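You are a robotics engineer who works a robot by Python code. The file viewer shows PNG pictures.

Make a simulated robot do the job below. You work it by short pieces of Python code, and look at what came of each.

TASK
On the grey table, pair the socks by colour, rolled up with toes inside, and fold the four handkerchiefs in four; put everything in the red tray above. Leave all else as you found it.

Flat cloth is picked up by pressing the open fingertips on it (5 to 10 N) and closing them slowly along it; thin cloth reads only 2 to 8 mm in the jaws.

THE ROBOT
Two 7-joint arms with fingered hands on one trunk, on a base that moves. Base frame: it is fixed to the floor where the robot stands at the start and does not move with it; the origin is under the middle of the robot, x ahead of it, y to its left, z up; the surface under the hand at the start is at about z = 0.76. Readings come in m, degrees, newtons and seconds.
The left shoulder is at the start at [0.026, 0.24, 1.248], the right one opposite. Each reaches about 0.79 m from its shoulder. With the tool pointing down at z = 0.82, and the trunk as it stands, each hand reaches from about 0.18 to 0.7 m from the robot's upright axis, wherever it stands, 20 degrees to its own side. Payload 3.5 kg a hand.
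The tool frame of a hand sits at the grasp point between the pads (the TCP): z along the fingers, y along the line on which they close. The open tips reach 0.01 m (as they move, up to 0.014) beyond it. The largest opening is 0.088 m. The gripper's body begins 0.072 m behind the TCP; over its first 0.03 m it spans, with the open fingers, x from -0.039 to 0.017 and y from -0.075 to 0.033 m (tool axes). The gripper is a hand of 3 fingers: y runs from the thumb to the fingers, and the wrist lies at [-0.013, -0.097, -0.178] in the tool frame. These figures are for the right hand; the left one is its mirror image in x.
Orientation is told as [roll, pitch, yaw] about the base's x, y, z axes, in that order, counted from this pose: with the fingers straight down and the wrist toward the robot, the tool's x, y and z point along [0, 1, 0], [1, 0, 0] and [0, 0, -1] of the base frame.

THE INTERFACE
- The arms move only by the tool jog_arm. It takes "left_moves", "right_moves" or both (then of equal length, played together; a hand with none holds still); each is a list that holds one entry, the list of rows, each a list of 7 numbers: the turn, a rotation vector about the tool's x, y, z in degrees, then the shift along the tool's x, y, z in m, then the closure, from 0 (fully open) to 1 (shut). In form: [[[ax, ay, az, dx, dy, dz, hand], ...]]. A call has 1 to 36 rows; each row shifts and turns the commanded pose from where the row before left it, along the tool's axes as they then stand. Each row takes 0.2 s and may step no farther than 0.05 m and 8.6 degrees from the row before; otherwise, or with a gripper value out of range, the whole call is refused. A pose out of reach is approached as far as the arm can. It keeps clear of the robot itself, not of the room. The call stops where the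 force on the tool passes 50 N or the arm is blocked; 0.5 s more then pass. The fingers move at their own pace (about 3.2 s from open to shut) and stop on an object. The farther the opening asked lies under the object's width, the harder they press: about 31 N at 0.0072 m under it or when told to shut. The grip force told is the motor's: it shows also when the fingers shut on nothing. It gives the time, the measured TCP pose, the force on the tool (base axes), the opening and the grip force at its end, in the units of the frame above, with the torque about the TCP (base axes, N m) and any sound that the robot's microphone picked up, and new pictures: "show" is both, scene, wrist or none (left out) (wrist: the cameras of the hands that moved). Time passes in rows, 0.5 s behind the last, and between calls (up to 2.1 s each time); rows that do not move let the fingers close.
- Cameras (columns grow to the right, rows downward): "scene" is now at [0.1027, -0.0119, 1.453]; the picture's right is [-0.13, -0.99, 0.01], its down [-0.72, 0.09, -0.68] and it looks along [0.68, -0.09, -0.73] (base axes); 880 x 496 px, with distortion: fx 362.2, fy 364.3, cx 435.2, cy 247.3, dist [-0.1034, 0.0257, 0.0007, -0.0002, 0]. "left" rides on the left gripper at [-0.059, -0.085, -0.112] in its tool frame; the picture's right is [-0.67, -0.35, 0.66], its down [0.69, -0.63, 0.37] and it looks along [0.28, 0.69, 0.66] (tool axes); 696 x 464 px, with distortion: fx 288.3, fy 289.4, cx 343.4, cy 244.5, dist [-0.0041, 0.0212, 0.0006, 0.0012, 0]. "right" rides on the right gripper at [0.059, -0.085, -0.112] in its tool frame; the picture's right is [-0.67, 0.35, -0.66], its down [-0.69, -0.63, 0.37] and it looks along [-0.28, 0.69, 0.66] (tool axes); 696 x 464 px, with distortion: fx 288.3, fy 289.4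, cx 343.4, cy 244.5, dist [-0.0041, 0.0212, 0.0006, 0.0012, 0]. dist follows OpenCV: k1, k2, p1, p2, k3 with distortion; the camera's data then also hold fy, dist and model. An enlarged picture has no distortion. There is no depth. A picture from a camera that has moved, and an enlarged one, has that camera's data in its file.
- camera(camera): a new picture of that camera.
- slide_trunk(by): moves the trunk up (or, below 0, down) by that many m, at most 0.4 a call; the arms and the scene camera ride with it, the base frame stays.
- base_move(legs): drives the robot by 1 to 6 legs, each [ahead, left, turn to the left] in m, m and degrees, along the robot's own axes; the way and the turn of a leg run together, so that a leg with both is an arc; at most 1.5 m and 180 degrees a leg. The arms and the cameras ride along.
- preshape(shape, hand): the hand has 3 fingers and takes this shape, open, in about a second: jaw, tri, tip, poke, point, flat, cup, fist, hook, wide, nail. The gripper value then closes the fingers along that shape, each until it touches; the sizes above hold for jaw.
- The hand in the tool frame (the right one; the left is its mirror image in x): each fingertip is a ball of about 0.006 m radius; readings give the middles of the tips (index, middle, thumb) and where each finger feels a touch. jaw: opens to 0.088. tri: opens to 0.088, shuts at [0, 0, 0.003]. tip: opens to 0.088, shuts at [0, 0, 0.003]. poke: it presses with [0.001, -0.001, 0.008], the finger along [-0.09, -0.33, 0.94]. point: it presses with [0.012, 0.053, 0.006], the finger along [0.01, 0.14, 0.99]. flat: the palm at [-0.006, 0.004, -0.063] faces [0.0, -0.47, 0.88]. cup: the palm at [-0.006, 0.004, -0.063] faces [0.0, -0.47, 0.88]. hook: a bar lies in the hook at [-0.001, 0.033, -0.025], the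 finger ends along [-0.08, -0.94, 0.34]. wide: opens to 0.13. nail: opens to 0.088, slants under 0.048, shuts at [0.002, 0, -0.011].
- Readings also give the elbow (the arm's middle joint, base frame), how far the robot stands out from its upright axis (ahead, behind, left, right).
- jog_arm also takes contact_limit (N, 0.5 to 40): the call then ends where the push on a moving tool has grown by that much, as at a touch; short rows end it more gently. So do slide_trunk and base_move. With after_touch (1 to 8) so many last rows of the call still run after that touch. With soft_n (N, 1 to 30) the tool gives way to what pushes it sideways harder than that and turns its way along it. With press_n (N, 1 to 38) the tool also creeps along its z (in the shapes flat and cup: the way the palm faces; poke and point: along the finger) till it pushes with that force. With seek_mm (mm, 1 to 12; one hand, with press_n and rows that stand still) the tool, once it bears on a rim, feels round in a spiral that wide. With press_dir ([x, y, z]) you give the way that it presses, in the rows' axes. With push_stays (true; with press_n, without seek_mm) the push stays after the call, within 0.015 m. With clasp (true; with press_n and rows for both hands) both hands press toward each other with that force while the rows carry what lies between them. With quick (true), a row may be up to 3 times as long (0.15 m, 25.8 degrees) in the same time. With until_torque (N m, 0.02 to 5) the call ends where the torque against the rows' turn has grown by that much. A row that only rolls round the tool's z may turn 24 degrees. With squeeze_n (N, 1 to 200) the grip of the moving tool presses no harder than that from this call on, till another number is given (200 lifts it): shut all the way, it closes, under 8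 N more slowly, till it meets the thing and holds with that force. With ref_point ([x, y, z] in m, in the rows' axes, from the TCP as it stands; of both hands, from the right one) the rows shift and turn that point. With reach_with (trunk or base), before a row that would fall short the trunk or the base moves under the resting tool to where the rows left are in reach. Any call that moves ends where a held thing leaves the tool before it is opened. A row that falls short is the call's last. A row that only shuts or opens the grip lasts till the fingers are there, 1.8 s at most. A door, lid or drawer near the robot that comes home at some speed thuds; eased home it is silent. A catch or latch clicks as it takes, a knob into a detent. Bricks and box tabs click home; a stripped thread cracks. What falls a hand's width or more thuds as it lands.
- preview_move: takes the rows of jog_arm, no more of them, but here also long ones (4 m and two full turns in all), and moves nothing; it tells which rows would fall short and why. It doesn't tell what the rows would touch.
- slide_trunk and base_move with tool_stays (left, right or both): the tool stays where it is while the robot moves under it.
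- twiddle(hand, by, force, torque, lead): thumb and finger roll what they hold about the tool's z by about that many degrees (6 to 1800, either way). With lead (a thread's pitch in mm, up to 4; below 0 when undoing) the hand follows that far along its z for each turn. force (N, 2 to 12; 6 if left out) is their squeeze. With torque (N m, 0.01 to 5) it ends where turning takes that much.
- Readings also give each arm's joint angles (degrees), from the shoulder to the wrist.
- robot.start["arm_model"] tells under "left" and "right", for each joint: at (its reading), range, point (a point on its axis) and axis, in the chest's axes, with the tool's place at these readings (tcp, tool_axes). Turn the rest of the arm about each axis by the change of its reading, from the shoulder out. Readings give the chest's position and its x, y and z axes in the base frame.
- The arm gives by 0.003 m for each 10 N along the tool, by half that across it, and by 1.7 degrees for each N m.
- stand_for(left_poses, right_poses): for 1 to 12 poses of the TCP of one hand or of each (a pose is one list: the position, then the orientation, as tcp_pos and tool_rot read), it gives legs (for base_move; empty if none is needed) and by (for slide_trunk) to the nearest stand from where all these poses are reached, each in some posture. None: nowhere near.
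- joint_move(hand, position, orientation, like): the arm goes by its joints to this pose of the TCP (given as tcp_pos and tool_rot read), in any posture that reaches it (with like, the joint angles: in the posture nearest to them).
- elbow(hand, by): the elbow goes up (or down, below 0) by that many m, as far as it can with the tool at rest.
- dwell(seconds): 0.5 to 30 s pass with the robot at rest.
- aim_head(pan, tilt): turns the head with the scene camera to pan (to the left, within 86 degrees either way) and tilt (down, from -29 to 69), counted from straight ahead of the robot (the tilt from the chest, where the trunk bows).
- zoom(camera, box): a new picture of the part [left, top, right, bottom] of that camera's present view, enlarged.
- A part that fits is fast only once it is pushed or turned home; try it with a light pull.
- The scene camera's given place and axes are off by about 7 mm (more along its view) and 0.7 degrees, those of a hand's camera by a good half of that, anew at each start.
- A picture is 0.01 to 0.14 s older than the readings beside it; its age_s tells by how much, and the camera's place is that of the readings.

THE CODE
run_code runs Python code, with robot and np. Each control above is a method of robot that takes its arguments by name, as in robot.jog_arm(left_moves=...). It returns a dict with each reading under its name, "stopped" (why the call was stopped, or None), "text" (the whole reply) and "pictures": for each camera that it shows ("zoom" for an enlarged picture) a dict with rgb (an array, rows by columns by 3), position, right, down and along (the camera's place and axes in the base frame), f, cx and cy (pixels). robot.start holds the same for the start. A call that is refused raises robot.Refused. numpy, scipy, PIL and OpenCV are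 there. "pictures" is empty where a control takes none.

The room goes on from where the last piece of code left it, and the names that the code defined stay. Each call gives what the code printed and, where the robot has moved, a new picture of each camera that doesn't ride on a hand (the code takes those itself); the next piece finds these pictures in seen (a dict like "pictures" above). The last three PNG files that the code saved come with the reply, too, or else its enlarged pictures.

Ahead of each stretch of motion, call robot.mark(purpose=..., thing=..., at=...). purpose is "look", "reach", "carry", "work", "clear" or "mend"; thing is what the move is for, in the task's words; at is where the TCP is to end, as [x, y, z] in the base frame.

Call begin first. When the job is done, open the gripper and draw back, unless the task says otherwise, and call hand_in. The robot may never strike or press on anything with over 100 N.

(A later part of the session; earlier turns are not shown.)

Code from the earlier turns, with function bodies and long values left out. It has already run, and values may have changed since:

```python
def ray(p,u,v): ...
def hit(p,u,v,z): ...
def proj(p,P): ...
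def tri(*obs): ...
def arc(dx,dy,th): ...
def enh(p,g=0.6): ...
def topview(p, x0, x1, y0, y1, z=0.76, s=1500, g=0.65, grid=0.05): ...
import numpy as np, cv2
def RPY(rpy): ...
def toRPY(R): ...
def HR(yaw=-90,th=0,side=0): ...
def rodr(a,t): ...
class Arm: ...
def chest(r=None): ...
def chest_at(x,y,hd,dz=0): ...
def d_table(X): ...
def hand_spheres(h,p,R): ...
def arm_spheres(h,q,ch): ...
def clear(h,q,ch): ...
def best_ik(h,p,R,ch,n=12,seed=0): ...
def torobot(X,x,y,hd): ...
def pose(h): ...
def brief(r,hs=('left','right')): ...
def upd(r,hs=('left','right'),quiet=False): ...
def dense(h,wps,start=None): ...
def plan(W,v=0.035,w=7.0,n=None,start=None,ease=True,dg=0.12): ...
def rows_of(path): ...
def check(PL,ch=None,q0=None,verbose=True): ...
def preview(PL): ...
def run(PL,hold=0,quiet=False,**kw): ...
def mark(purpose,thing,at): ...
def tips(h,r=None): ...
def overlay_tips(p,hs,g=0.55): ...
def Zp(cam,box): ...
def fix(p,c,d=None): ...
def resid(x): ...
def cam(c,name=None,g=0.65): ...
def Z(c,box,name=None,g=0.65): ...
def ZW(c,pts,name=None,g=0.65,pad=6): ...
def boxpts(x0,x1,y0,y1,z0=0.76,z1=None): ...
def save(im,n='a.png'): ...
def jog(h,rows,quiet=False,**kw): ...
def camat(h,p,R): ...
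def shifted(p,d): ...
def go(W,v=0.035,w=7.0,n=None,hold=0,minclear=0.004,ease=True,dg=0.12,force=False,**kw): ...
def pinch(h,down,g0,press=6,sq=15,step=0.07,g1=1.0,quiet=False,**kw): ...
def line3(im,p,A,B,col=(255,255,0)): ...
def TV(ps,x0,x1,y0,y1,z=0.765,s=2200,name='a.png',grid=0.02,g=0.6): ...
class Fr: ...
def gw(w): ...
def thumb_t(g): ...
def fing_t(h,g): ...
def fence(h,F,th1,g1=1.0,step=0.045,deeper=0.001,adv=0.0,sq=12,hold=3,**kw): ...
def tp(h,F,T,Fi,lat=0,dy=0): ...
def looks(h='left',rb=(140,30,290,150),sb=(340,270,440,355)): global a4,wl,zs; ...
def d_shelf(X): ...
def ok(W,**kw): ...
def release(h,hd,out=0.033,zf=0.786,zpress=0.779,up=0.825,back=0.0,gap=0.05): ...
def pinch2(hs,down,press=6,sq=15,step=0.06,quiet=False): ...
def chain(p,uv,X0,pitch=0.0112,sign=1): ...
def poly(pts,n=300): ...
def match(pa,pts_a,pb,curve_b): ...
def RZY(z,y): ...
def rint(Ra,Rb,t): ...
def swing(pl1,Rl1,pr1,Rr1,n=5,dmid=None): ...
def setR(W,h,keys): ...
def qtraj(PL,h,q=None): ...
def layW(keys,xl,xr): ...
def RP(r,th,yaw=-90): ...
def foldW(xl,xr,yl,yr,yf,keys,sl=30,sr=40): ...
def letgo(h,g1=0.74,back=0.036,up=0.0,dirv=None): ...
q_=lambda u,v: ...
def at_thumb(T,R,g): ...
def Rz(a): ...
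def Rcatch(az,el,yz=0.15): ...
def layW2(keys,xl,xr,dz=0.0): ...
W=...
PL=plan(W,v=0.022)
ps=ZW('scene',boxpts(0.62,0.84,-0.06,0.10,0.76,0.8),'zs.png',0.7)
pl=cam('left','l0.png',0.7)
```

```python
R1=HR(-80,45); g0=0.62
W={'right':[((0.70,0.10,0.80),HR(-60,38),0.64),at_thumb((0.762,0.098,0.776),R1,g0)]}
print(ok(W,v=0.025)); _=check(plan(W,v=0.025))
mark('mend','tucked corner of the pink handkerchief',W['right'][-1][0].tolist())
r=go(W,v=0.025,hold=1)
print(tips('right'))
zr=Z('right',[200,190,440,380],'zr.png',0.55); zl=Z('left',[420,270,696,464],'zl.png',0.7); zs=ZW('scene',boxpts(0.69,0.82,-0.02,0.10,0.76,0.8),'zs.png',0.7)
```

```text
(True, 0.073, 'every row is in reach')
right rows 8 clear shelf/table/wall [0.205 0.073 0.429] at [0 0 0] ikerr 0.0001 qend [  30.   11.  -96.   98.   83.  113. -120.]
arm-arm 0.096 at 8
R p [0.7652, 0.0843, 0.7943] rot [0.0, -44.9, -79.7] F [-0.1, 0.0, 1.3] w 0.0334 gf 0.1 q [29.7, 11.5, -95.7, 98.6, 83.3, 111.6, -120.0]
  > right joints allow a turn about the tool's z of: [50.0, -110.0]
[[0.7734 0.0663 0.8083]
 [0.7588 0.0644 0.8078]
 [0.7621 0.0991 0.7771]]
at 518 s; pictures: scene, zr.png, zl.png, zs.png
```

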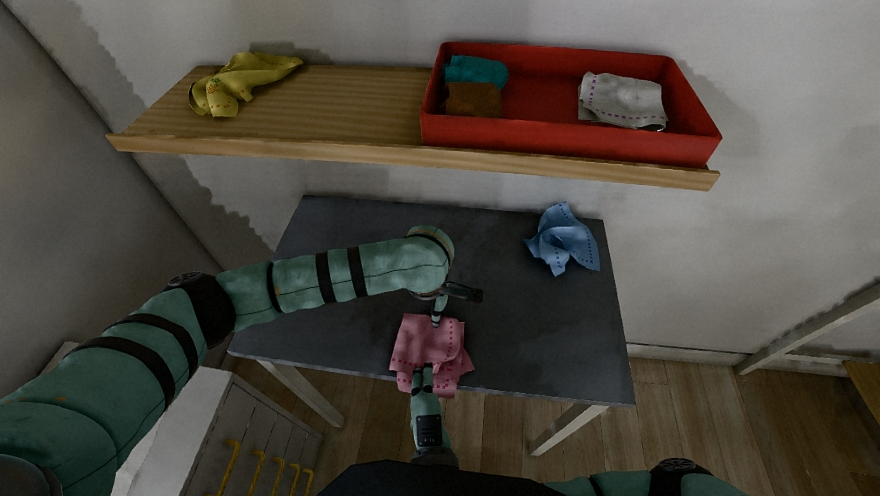

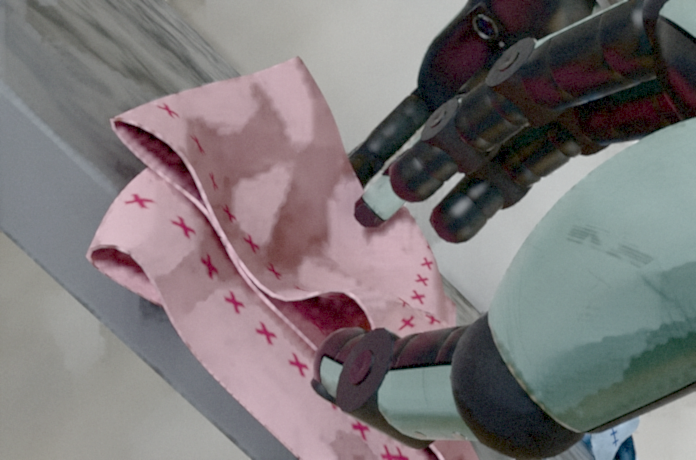

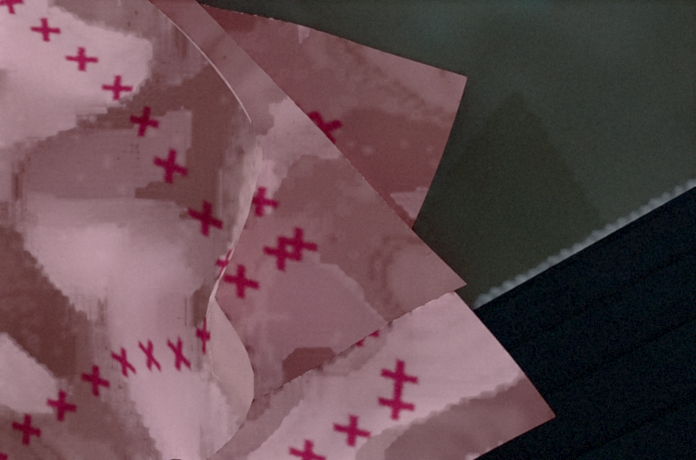

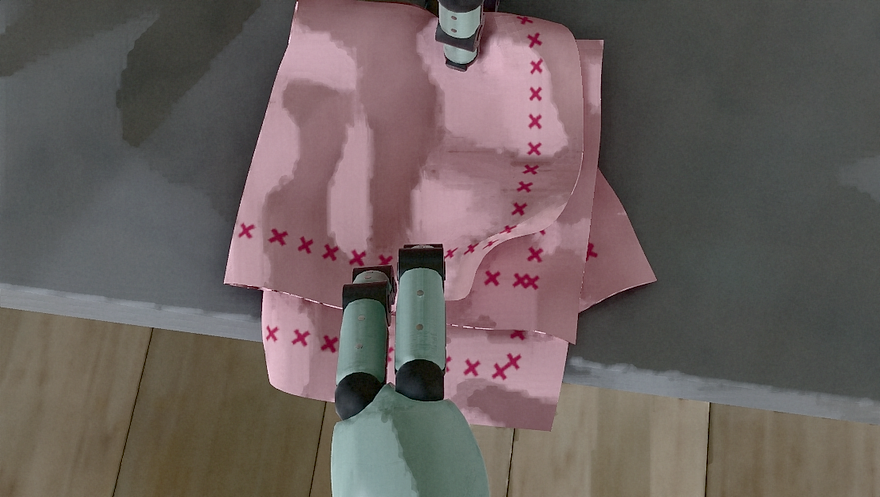

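```python
def hity(p,u,v,y):
    o,d=ray(p,u,v); return o+d*(y-o[1])/d[1]
for n,(a,b) in dict(left=(272,296),top=(335,293),top2=(360,303),floor=(300,335)).items():
    print(n,[hity(zr,a,b,y).round(4) for y in (0.05,0.058)])
for (a,b) in [(350,329),(385,319),(404,315),(415,292),(437,270),(480,250)]: print((a,b),hit(ps,a,b,0.77).round(4),hit(ps,a,b,0.785).round(4))
match(zr,[(272,296),(305,297),(335,293),(360,303)],ps,[(300,322),(345,331),(358,322),(385,319),(404,316),(412,296),(422,282)])
```

```text
left [array([0.7735, 0.05  , 0.7618]), array([0.7746, 0.058 , 0.764 ])]
top [array([0.7625, 0.05  , 0.7735]), array([0.7641, 0.058 , 0.7752])]
top2 [array([0.756 , 0.05  , 0.7761]), array([0.758 , 0.058 , 0.7777])]
floor [array([0.7612, 0.05  , 0.7595]), array([0.7628, 0.058 , 0.7618])]
(350, 329) [0.771  0.0636 0.77  ] [0.7696 0.0685 0.785 ]
(385, 319) [0.7567 0.0573 0.77  ] [0.7556 0.0625 0.785 ]
(404, 315) [0.7488 0.0546 0.77  ] [0.7479 0.0597 0.785 ]
(415, 292) [0.7454 0.044  0.77  ] [0.7445 0.0494 0.785 ]
(437, 270) [0.737 0.033 0.77 ] [0.7364 0.0387 0.785 ]
(480, 250) [0.7191 0.0215 0.77  ] [0.7189 0.0274 0.785 ]
(272, 296) [341. 330.] [0.7753 0.0631 0.7654] 0.0
(305, 297) [355. 324.] [0.7693 0.0613 0.7702] 0.0
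(335, 293) [365. 321.] [0.7648 0.0615 0.7759] 0.0
(360, 303) [379. 320.] [0.7587 0.0608 0.7783] 0.0
at 518 s; pictures: none, as the robot has not moved
```

```python
R1=HR(-88,42)
W={'right':[at_thumb((0.757,0.078,0.7735),R1,g0),at_thumb((0.757,0.055,0.7725),R1,g0),at_thumb((0.759,0.040,0.775),R1,g0),at_thumb((0.760,0.034,0.795),R1,g0+0.08)]}
print(ok(W,v=0.012)); _=check(plan(W,v=0.012))
r=go(W,v=0.011,hold=1)
print(tips('right'))
zr=Z('right',[230,210,470,400],'zr.png',0.55); zl=Z('left',[400,250,676,464],'zl.png',0.7); zs=ZW('scene',boxpts(0.69,0.82,-0.02,0.10,0.76,0.8),'zs.png',0.7)
```

```text
(True, 0.032, 'every row is in reach')
right rows 9 clear shelf/table/wall [0.241 0.032 0.401] at [9 6 8] ikerr 0.0002 qend [  34.    9.  -87.   96.   91.  113. -123.]
arm-arm 0.031 at 9
R p [0.7606, 0.0214, 0.8105] rot [0.3, -42.0, -88.3] F [-0.6, -0.4, 0.2] w 0.0252 gf 0.0 q [34.2, 9.3, -87.0, 96.2, 91.2, 113.9, -123.4]
  > right joints allow a turn about the tool's z of: [40.0, -100.0]
[[0.7672 0.0043 0.8209]
 [0.753  0.0041 0.8198]
 [0.7599 0.0331 0.7955]]
at 520 s; pictures: scene, zr.png, zl.png, zs.png
```

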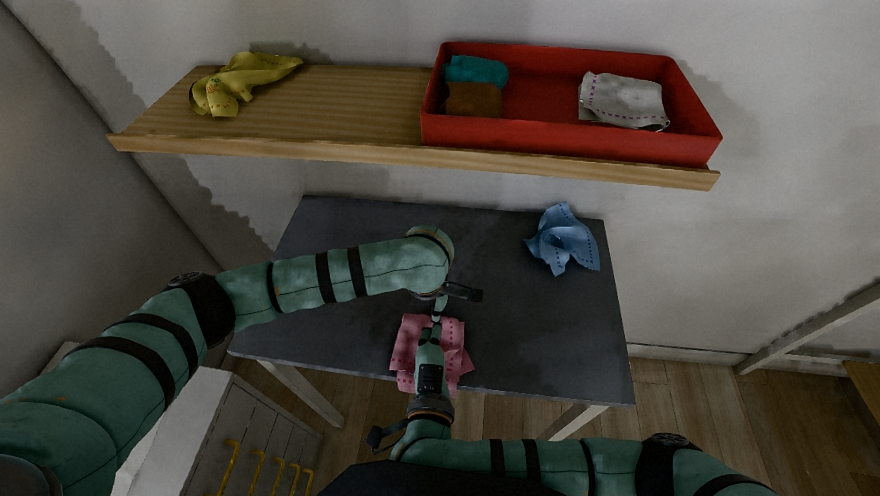

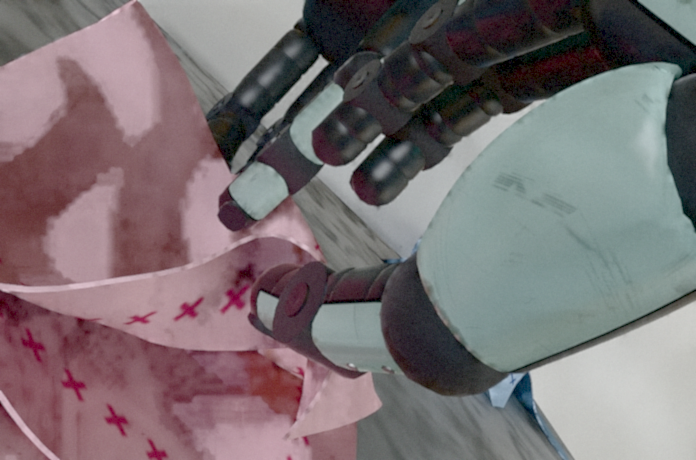

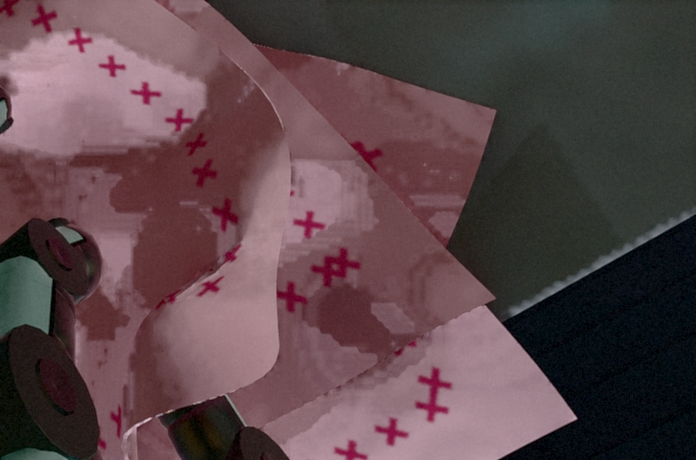

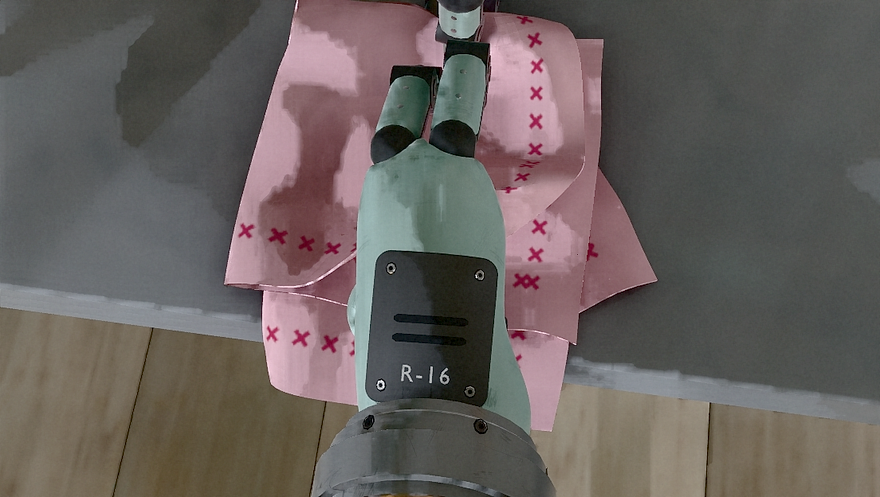

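```python
o,d=ray(zr,288,438); print([(o+d*(x-o[0])/d[0]).round(4) for x in (0.745,0.738,0.73)])
g1=0.70
W={'right':[at_thumb((0.750,0.030,0.788),HR(-80,44),g1),at_thumb((0.740,0.031,0.783),HR(-68,46),g1),at_thumb((0.732,0.038,0.783),HR(-56,44),g1)]}
print(ok(W,v=0.008,w=4)); _=check(plan(W,v=0.008,w=4))
r=go(W,v=0.008,w=4,hold=1)
print(tips('right'))
zr=Z('right',[230,210,470,400],'zr.png',0.55); zl=Z('left',[400,250,676,464],'zl.png',0.7); zs=ZW('scene',boxpts(0.67,0.82,-0.02,0.10,0.76,0.8),'zs.png',0.7)
```

```text
[array([0.745 , 0.0479, 0.7815]), array([0.738 , 0.0369, 0.7762]), array([0.73  , 0.0243, 0.7701])]
(True, 0.028, 'every row is in reach')
right rows 10 clear shelf/table/wall [0.204 0.028 0.397] at [10  6  6] ikerr 0.0001 qend [  49.   29. -104.  106.  103.   82.  -93.]
arm-arm 0.031 at 2
R p [0.7387, 0.0272, 0.7982] rot [0.1, -44.2, -56.2] F [-0.1, -0.3, 1.0] w 0.0264 gf 0.0 q [49.2, 29.4, -103.4, 106.5, 103.2, 82.4, -93.2]
  > right joints allow a turn about the tool's z of: [150.0, -140.0]
[[0.7532 0.0165 0.8092]
 [0.7412 0.0089 0.8082]
 [0.731  0.0383 0.7823]]
at 523 s; pictures: scene, zr.png, zl.png, zs.png
```

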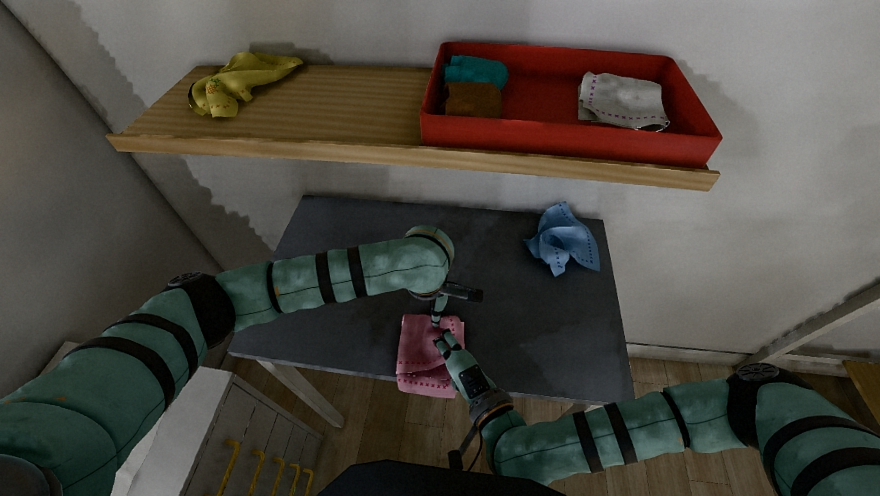

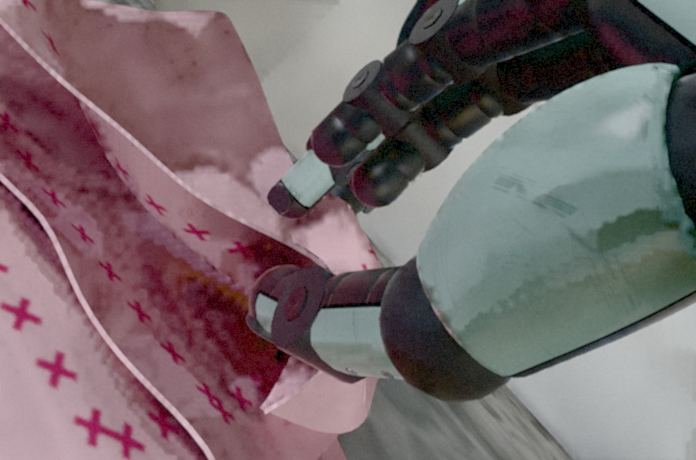

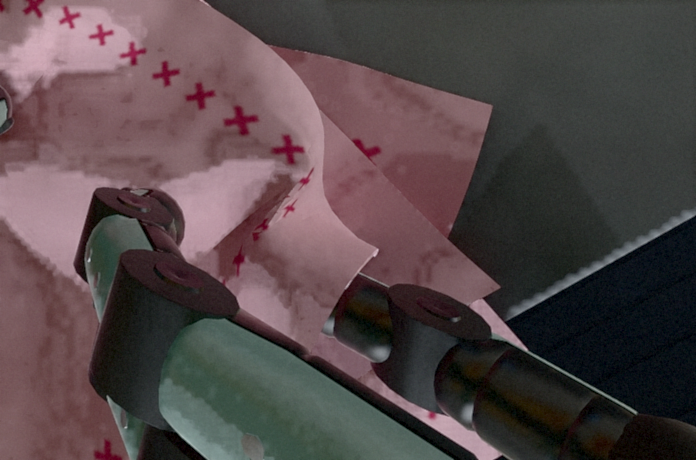

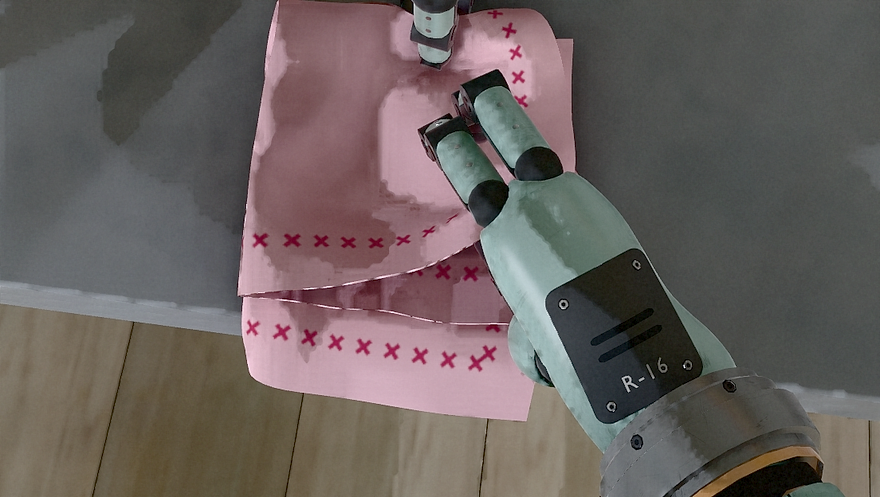

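```python
Tt=tips('right')[2]; nrm=np.array([np.cos(np.radians(214)),np.sin(np.radians(214)),0])
def hitpl(p,u,v,X0,n):
    o,d=ray(p,u,v); return o+d*((X0-o)@n)/(d@n)
for off in [0.0,0.008,0.016,0.024]:
    print(off,[hitpl(zr,a,b,Tt+off*nrm,nrm).round(4).tolist() for a,b in [(262,408),(345,432),(376,385),(292,358)]])
for z in [0.78,0.79]: print(z,[hit(zl,a,b,z).round(4).tolist() for a,b in [(378,250),(325,200),(320,130),(325,330),(303,183)]])
print(proj(zl,tips('right')).round(0),zr['position'])
z2=Z('right',[290,300,390,400],'z2.png',0.5); z3=Z('left',[480,290,590,400],'z3.png',0.6)
```

```text
0.0 [[0.7173, 0.0587, 0.7746], [0.7069, 0.074, 0.7871], [0.7083, 0.072, 0.7937], [0.7198, 0.055, 0.7821]]
0.008 [[0.7181, 0.0432, 0.7688], [0.7063, 0.0607, 0.783], [0.7079, 0.0583, 0.7905], [0.7209, 0.039, 0.7773]]
0.016 [[0.7188, 0.0278, 0.763], [0.7057, 0.0473, 0.7789], [0.7074, 0.0447, 0.7873], [0.722, 0.0231, 0.7726]]
0.024 [[0.7196, 0.0124, 0.7572], [0.705, 0.034, 0.7747], [0.707, 0.0311, 0.7841], [0.7231, 0.0072, 0.7678]]
0.78 [[0.7186, 0.0378, 0.78], [0.7193, 0.0261, 0.78], [0.7107, 0.0158, 0.78], [0.7364, 0.0441, 0.78], [0.7201, 0.0215, 0.78]]
0.79 [[0.7178, 0.0346, 0.79], [0.7184, 0.0237, 0.79], [0.7104, 0.0141, 0.79], [0.7343, 0.0404, 0.79], [0.7192, 0.0195, 0.79]]
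[[135. 311.]
 [157. 232.]
 [326. 293.]] [0.7117 0.1722 0.8173]
at 523 s; pictures: z2.png, z3.png
```

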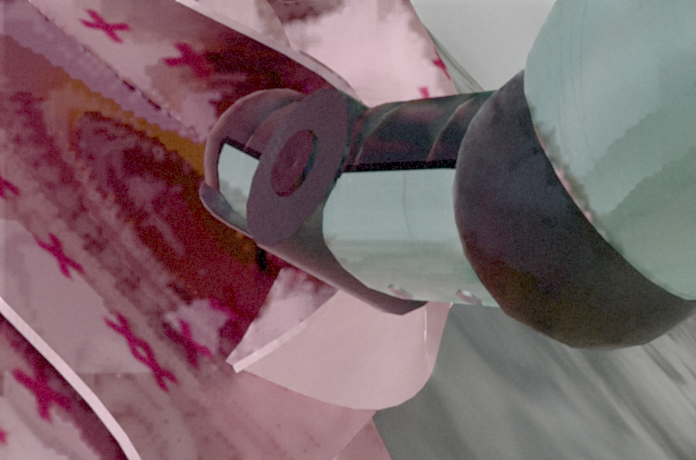

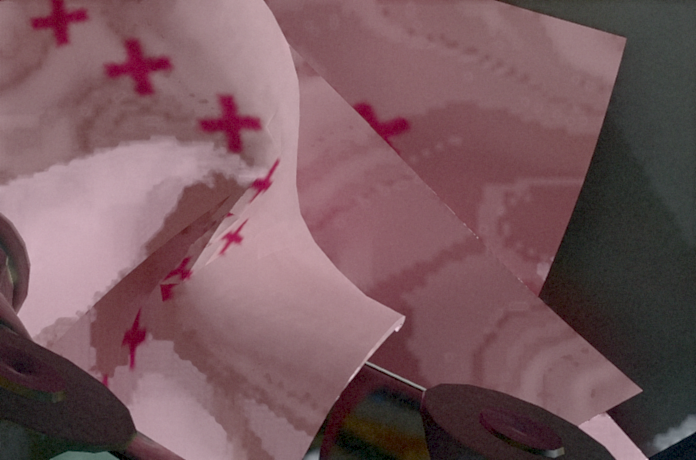

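```python
W={'right':[at_thumb((0.728,0.046,0.780),HR(-60,42),g1),at_thumb((0.722,0.062,0.777),HR(-62,40),g1),at_thumb((0.715,0.088,0.779),HR(-64,38),0.64)]}
print(ok(W,v=0.009,w=4))
r=go(W,v=0.009,w=4,hold=2)
zr=Z('right',[200,190,440,380],'zr.png',0.55); zl=Z('left',[400,250,676,464],'zl.png',0.7); zs=ZW('scene',boxpts(0.67,0.84,-0.05,0.10,0.76,0.8),'zs.png',0.7)
```

```text
(True, 0.029, 'every row is in reach')
R p [0.7215, 0.0732, 0.7951] rot [-0.1, -38.0, -63.5] F [0.1, 0.5, 1.0] w 0.0316 gf 0.1 q [41.4, 28.8, -101.3, 114.0, 102.6, 94.4, -108.6]
  > right joints allow a turn about the tool's z of: [120.0, -140.0]
at 525 s; pictures: scene, zr.png, zl.png, zs.png
```

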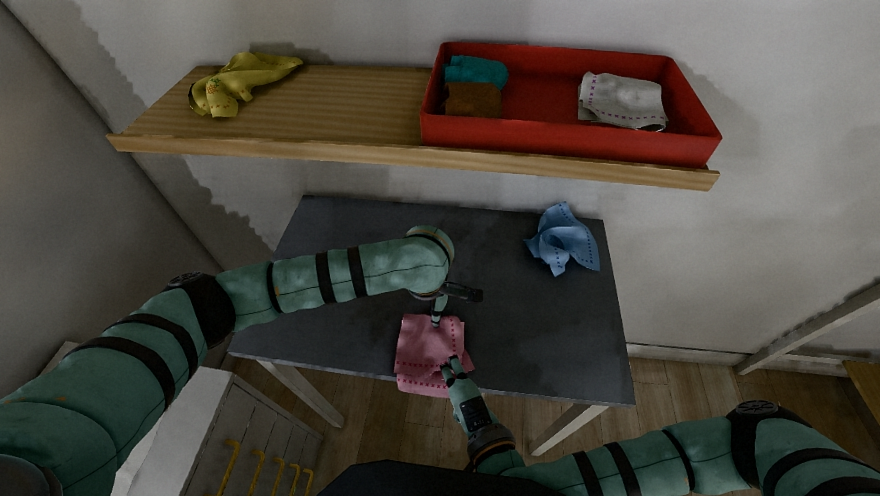

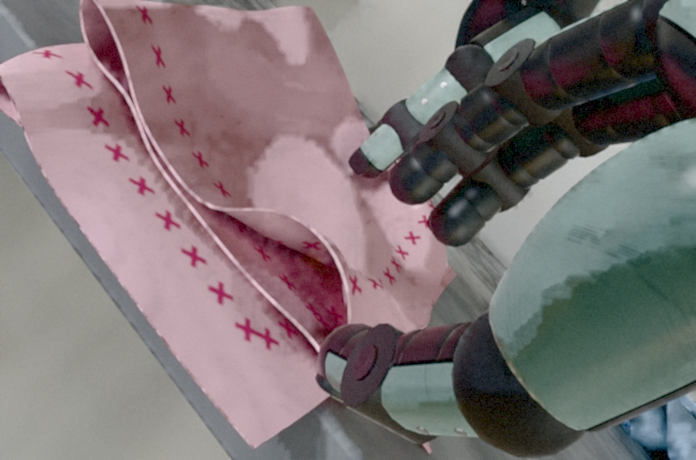

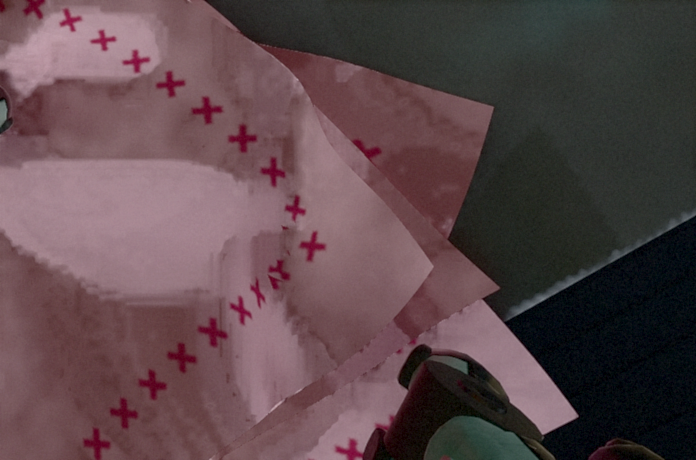

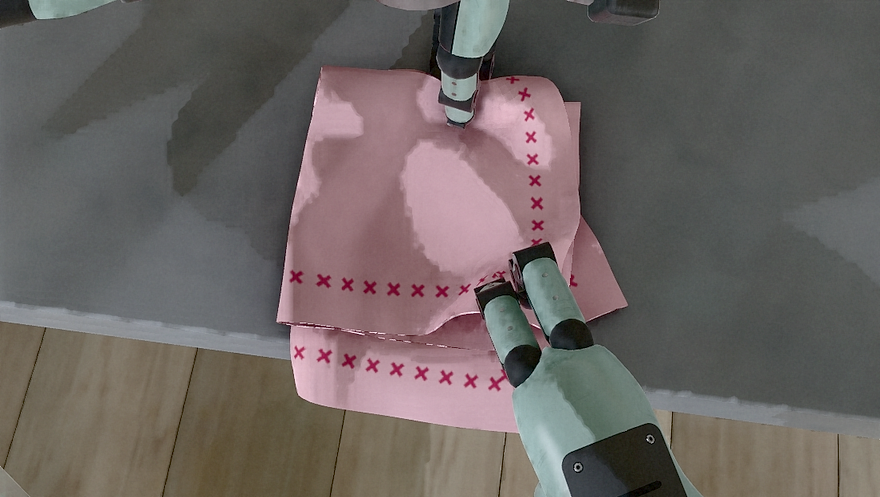

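```python
pl0,Rl0=pose('left')
g0=0.6; R1=HR(-88,35)
W={'left':[(pl0+[0,0.008,-0.003],None,None),(pl0+[0,0.021,-0.005],HR(-90,-30),None)],
   'right':[at_thumb((0.74,0.118,0.778),HR(-76,36),g0),at_thumb((0.772,0.122,0.772),R1,g0)]}
print(ok(W,v=0.015)); _=check(plan(W,v=0.015))
mark('mend','upper leaf of the pink handkerchief',W['right'][-1][0].tolist())
r=go(W,v=0.013,hold=2)
zr=Z('right',[180,170,440,400],'zr.png',0.55); zs=ZW('scene',boxpts(0.67,0.84,-0.03,0.12,0.75,0.8),'zs.png',0.7)
```

```text
(True, 0.051, 'every row is in reach')
left rows 6 clear shelf/table/wall [0.062 0.051 0.267] at [0 6 0] ikerr 0.0001 qend [  52.   30.  -64.   94.   79. -102.  101.]
right rows 6 clear shelf/table/wall [0.245 0.065 0.442] at [0 0 0] ikerr 0.0000 qend [  24.    5.  -90.   98.   85.  119. -130.]
arm-arm 0.082 at 0
L p [0.761, -0.0145, 0.7813] rot [0.2, 30.2, -89.5] F [0.8, -1.3, -1.5] w 0.0047 gf 12.2 q [52.2, 29.8, -64.1, 94.3, 79.9, -103.0, 101.6]
R p [0.7735, 0.1044, 0.7876] rot [-0.1, -35.1, -88.2] F [0.5, 0.7, 0.9] w 0.0349 gf 0.1 q [23.4, 5.2, -90.1, 98.0, 84.3, 118.7, -130.3]
  > left joints allow a turn about the tool's z of: [130.0, -90.0]
  > right joints allow a turn about the tool's z of: [30.0, -100.0]
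at 528 s; pictures: scene, zr.png, zs.png
```

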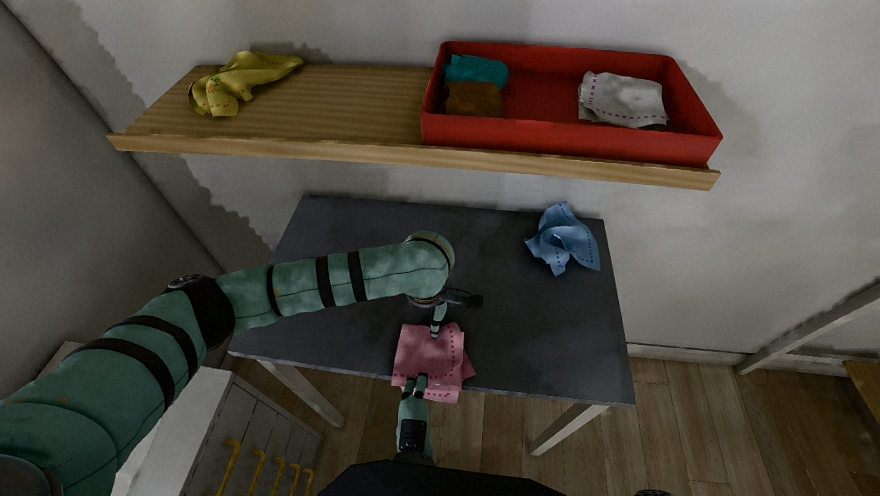

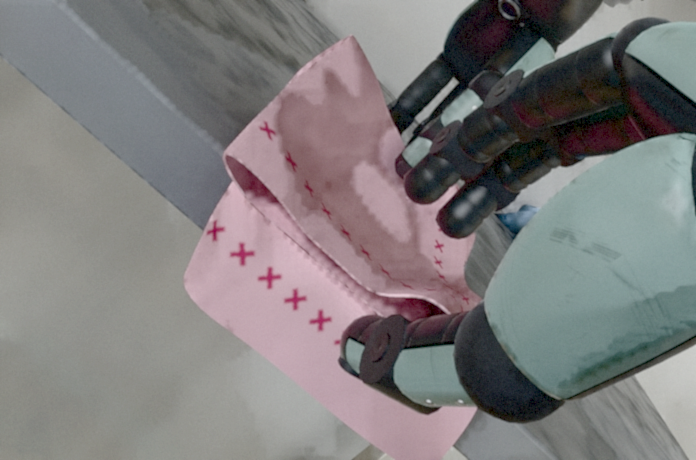

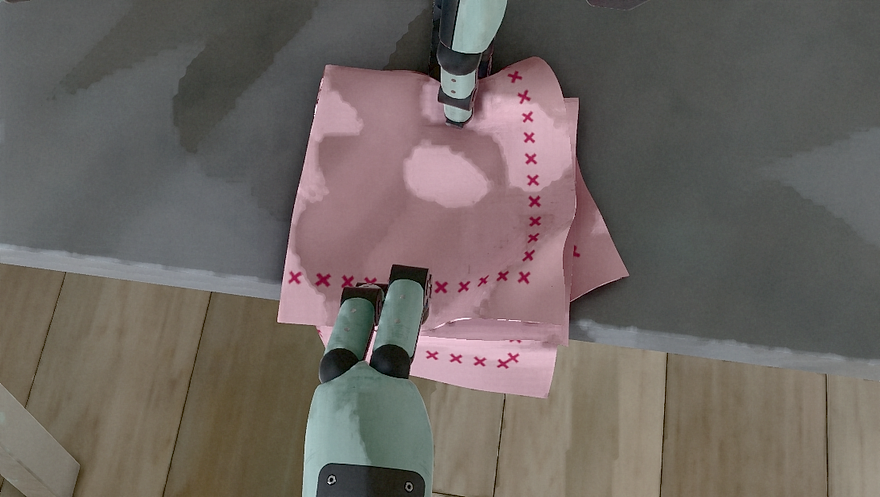

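```python
print([hit(zs,a,b,0.765).round(4).tolist() for a,b in [(278,322),(440,337),(568,345)]])
print([hity(zr,a,b,0.083).round(4).tolist() for a,b in [(300,247),(370,300),(380,292)]])
xq=0.768; Fq=Fr(np.array([xq,0.068,0]),-90)
W={'right':[tp('right',Fq,(-0.038,0.753),(0.0,0.783)),tp('right',Fq,(-0.022,0.7475),(0.010,0.778)),tp('right',Fq,(-0.0115,0.750),(0.016,0.780))]}
print([toRPY(w[1]).round(0).tolist() for w in W['right']],ok(W,v=0.009,w=4))
r=go(W,v=0.009,w=4,hold=1)
print(tips('right'))
zr=Z('right',[220,190,440,400],'zr.png',0.55)
```

```text
[[0.8233, 0.0863, 0.765], [0.7564, 0.0836, 0.765], [0.7044, 0.0799, 0.765]]
[[0.7885, 0.083, 0.7609], [0.7619, 0.083, 0.7634], [0.7618, 0.083, 0.7673]]
[[-0.0, -39.0, -90.0], [0.0, -44.0, -90.0], [-0.0, -48.0, -90.0]] (False, 0.048, "right hand would fall short: row 4, 5, 6 (row 4: the arm would meet the robot's body; short by 0.003 m and 1.0 degrees; the last pose is in reach with")
right rows 7 clear shelf/table/wall [0.307 0.048 0.453] at [0 7 7] ikerr 0.0001 qend [  27.    3.  -93.   82.   77.  118. -116.]
arm-arm 0.074 at 7
Traceback (most recent call last):
  File "code225", line 6, in <module>
    r=go(W,v=0.009,w=4,hold=1)
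  File "code32", line 7, in go
    if 'every row' not in tx and not force: check(PL); raise RuntimeError(tx)
                                                       ^^^^^^^^^^^^^^^^^^^^^^
RuntimeError: right hand would fall short: row 4, 5, 6 (row 4: the arm would meet the robot's body; short by 0.003 m and 1.0 degrees; the last pose is in reach with the trunk moved by -0.05 m; with reach_with the robot looks for a place from which the rows are in reach)
right fingertips at the last pose, as now bent (base frame): [[0.772, 0.05, 0.782], [0.758, 0.048, 0.782], [0.766, 0.082, 0.747]]
at 528 s; pictures: scene
```

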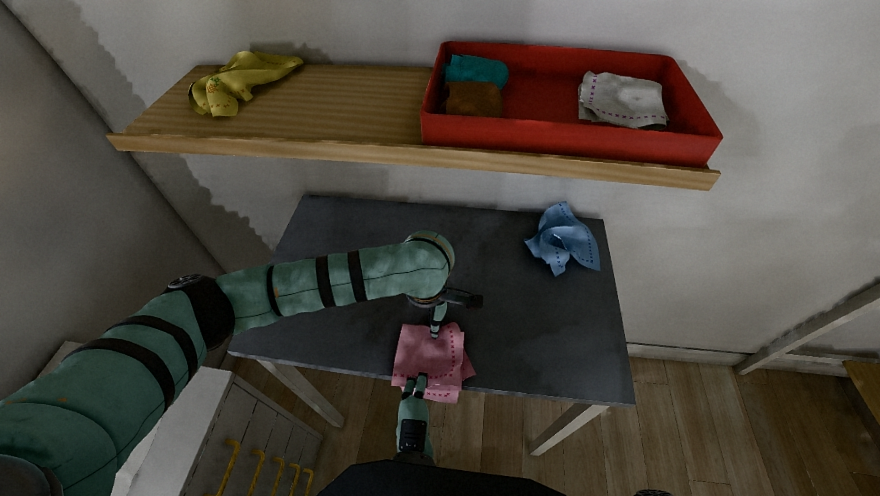

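```python
R1=HR(-88,34); g0=0.55
W={'right':[at_thumb((xq,0.106,0.754),R1,g0),at_thumb((xq,0.092,0.7485),R1,g0),at_thumb((xq,0.0795,0.7505),R1,g0)]}
print(ok(W,v=0.009,w=4))
r=go(W,v=0.009,w=4,hold=1)
print(tips('right'))
zr=Z('right',[220,190,440,400],'zr.png',0.55)
```

```text
(True, 0.045, 'every row is in reach')
R p [0.7685, 0.0587, 0.7671] rot [-0.3, -34.0, -88.1] F [0.4, 0.3, 0.6] w 0.039 gf 0.1 q [29.7, 6.5, -88.4, 92.7, 95.1, 113.0, -122.0]
  > right joints allow a turn about the tool's z of: [30.0, -120.0]
[[0.7741 0.0368 0.7778]
 [0.7604 0.0357 0.7783]
 [0.7681 0.0797 0.7501]]
at 530 s; pictures: scene, zr.png
```

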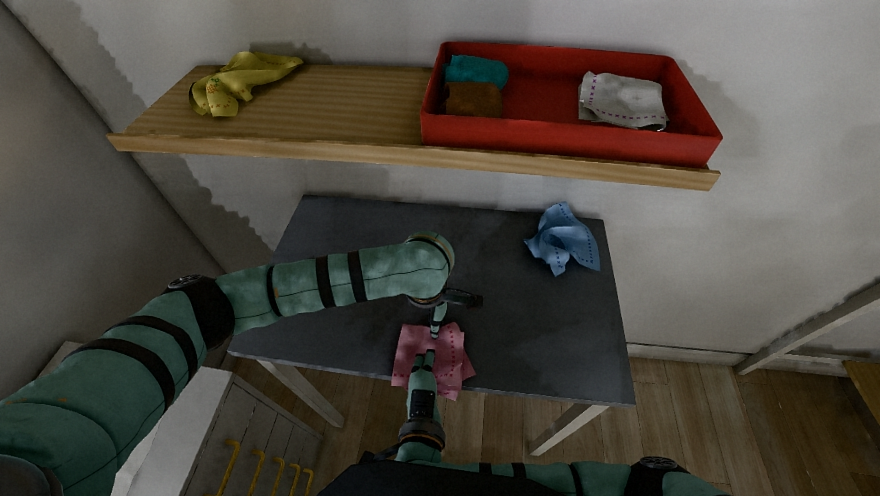

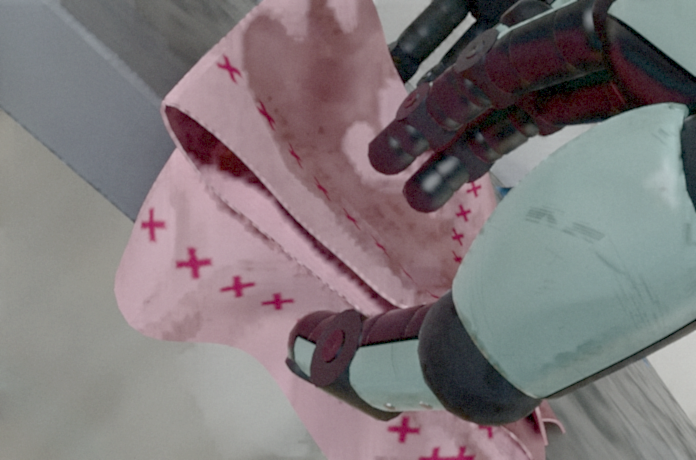

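```python
W={'right':[at_thumb((xq,0.078,0.761),R1,0.58),at_thumb((xq,0.0735,0.769),R1,0.62),at_thumb((xq,0.065,0.7725),R1,0.68),at_thumb((xq,0.058,0.775),HR(-89,33),0.76)]}
r=go(W,v=0.007,w=4,hold=1,ease=False,dg=0.06)
print(tips('right'))
zr=Z('right',[220,190,440,400],'zr.png',0.55)
```

```text
R p [0.7683, 0.0454, 0.7861] rot [0.1, -32.8, -88.9] F [0.8, 0.6, 0.5] w 0.0215 gf 0.0 q [31.6, 7.2, -85.8, 96.3, 97.6, 114.2, -125.7]
  > right joints allow a turn about the tool's z of: [30.0, -90.0]
[[0.774  0.0308 0.7924]
 [0.759  0.03   0.793 ]
 [0.768  0.057  0.777 ]]
at 532 s; pictures: scene, zr.png
```

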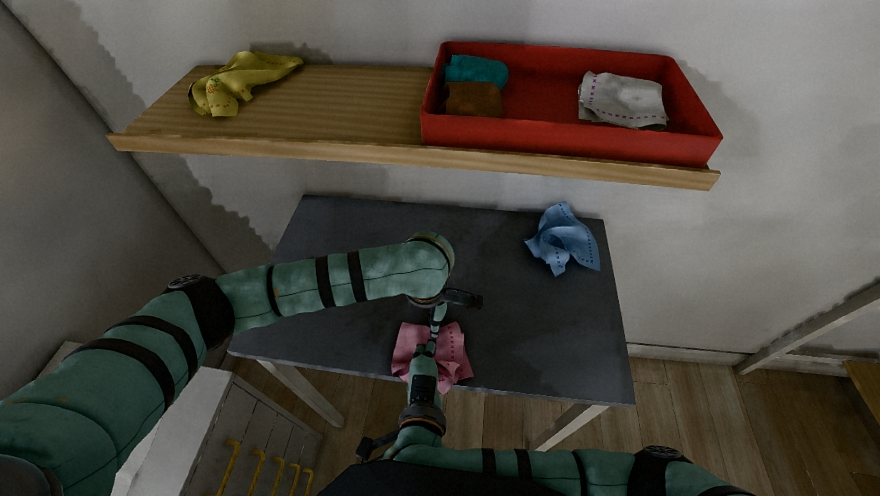

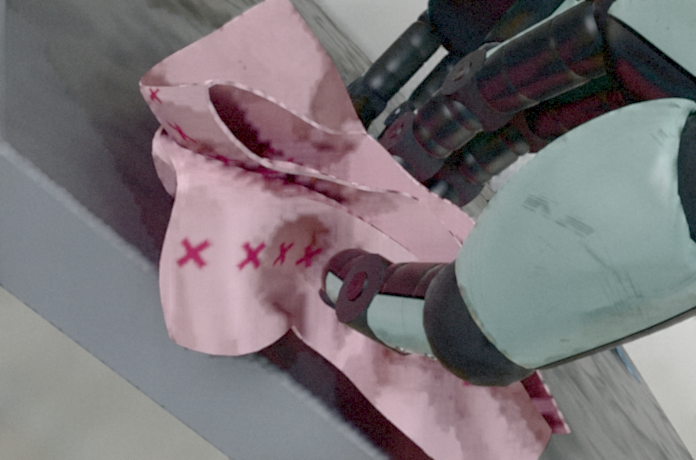

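```python
W={'right':[at_thumb((xq,0.070,0.780),HR(-89,30),0.64),at_thumb((xq,0.074,0.790),HR(-89,24),0.60)]}
r=go(W,v=0.007,w=4,hold=3,ease=False,dg=0.06)
print(tips('right'))
zr=Z('right',[220,190,460,420],'zr.png',0.55); zl=Z('left',[380,250,676,464],'zl.png',0.7)
```

```text
R p [0.7678, 0.0529, 0.8017] rot [0.0, -24.3, -88.7] F [1.4, 1.5, -0.4] w 0.0353 gf 0.1 q [31.3, 7.5, -81.0, 103.2, 104.3, 117.4, -134.9]
  > right joints allow a turn about the tool's z of: [30.0, -70.0]
[[0.7731 0.0308 0.8084]
 [0.76   0.0306 0.8093]
 [0.7667 0.0732 0.7903]]
at 533 s; pictures: scene, zr.png, zl.png
```

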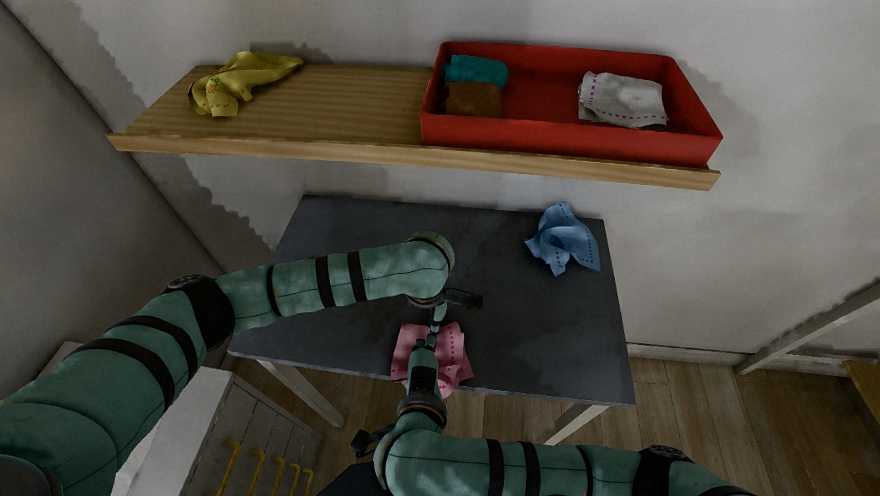

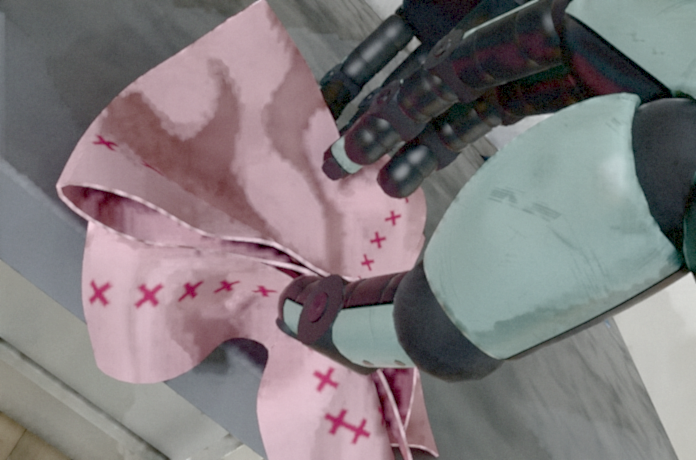

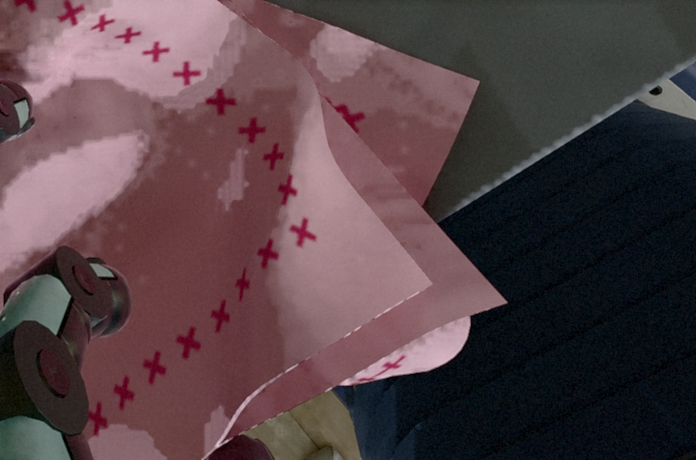

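```python
W={'right':[at_thumb((xq,0.068,0.797),HR(-89,26),0.64),at_thumb((xq,0.057,0.802),HR(-89,28),0.72)]}
r=go(W,v=0.007,w=4,hold=3,ease=False,dg=0.06)
print(tips('right'))
zr=Z('right',[220,190,460,420],'zr.png',0.55); zl=Z('left',[380,250,676,464],'zl.png',0.7)
```

```text
R p [0.7684, 0.0424, 0.8129] rot [-0.1, -27.8, -89.0] F [1.2, 0.8, 0.6] w 0.0243 gf 0.0 q [32.7, 7.4, -81.4, 102.8, 101.6, 118.2, -134.9]
  > right joints allow a turn about the tool's z of: [30.0, -70.0]
[[0.774  0.0249 0.8184]
 [0.7593 0.024  0.8187]
 [0.7679 0.0574 0.8026]]
at 535 s; pictures: scene, zr.png, zl.png
```

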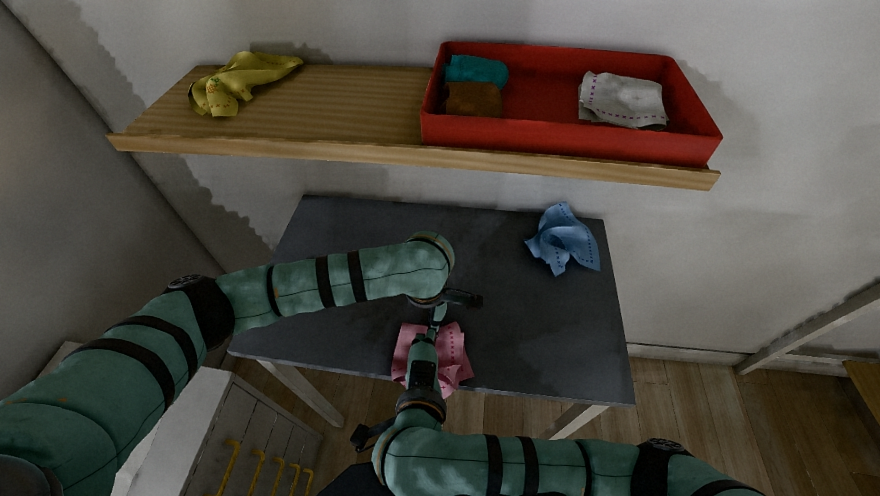

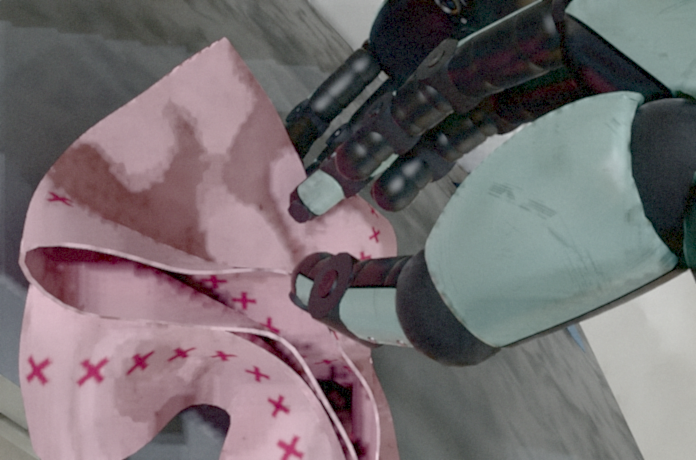

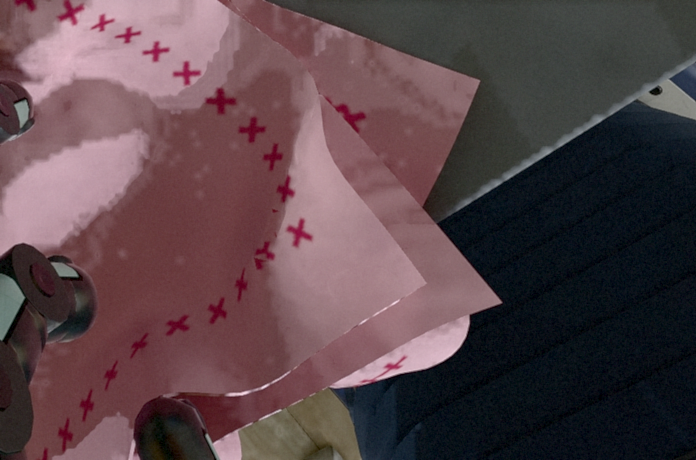

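```python
W={'right':[at_thumb((0.762,0.085,0.80),HR(-86,28),0.65),at_thumb((0.70,0.115,0.80),HR(-72,30),0.6),at_thumb((0.62,0.125,0.80),HR(-66,30),0.6),at_thumb((0.59,0.125,0.80),HR(-66,30),0.6),at_thumb((0.585,0.125,0.80),HR(-66,30),0.6)],
   'left':[(None,None,None),(pose('left')[0]+[0,0.005,0.012],None,None),((0.75,0.03,0.87),HR(-95,-14),None),((0.735,0.08,0.915),HR(-100,-10),None),((0.725,0.118,0.905),HR(-100,-12),None)]}
print(ok(W,v=0.025)); _=check(plan(W,v=0.025))
mark('mend','folded pink handkerchief',[0.725,0.118,0.905])
r=go(W,v=0.025,hold=3)
zs=ZW('scene',boxpts(0.62,0.82,0.04,0.18,0.78,0.92),'zs.png',0.7); pr=cam('right','r0.png',0.6); pl=cam('left','l0.png',0.7)
```

```text
(True, 0.051, 'every row is in reach')
right rows 13 clear shelf/table/wall [0.236 0.07  0.408] at [0 0 0] ikerr 0.0001 qend [  37.   54. -103.  134.  103.   89. -106.]
left rows 13 clear shelf/table/wall [0.065 0.051 0.283] at [4 0 0] ikerr 0.0001 qend [  64.   30.  -77.  138.   89. -135.  151.]
arm-arm 0.026 at 0
R p [0.5926, 0.1078, 0.8131] rot [0.3, -30.1, -66.5] F [0.7, -0.8, 1.0] w 0.0339 gf 0.1 q [36.7, 54.0, -103.1, 133.7, 102.5, 90.1, -105.7]
L p [0.7245, 0.1183, 0.9046] rot [0.1, 11.9, -100.1] F [1.2, -1.7, -0.4] w 0.0047 gf 11.4 q [65.5, 30.3, -77.9, 138.0, 88.5, -133.4, 150.9]
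  > left joints allow a turn about the tool's z of: [340.0, -10.0]
  > right joints allow a turn about the tool's z of: [120.0, -140.0]
at 539 s; pictures: scene, zs.png, r0.png, l0.png
```

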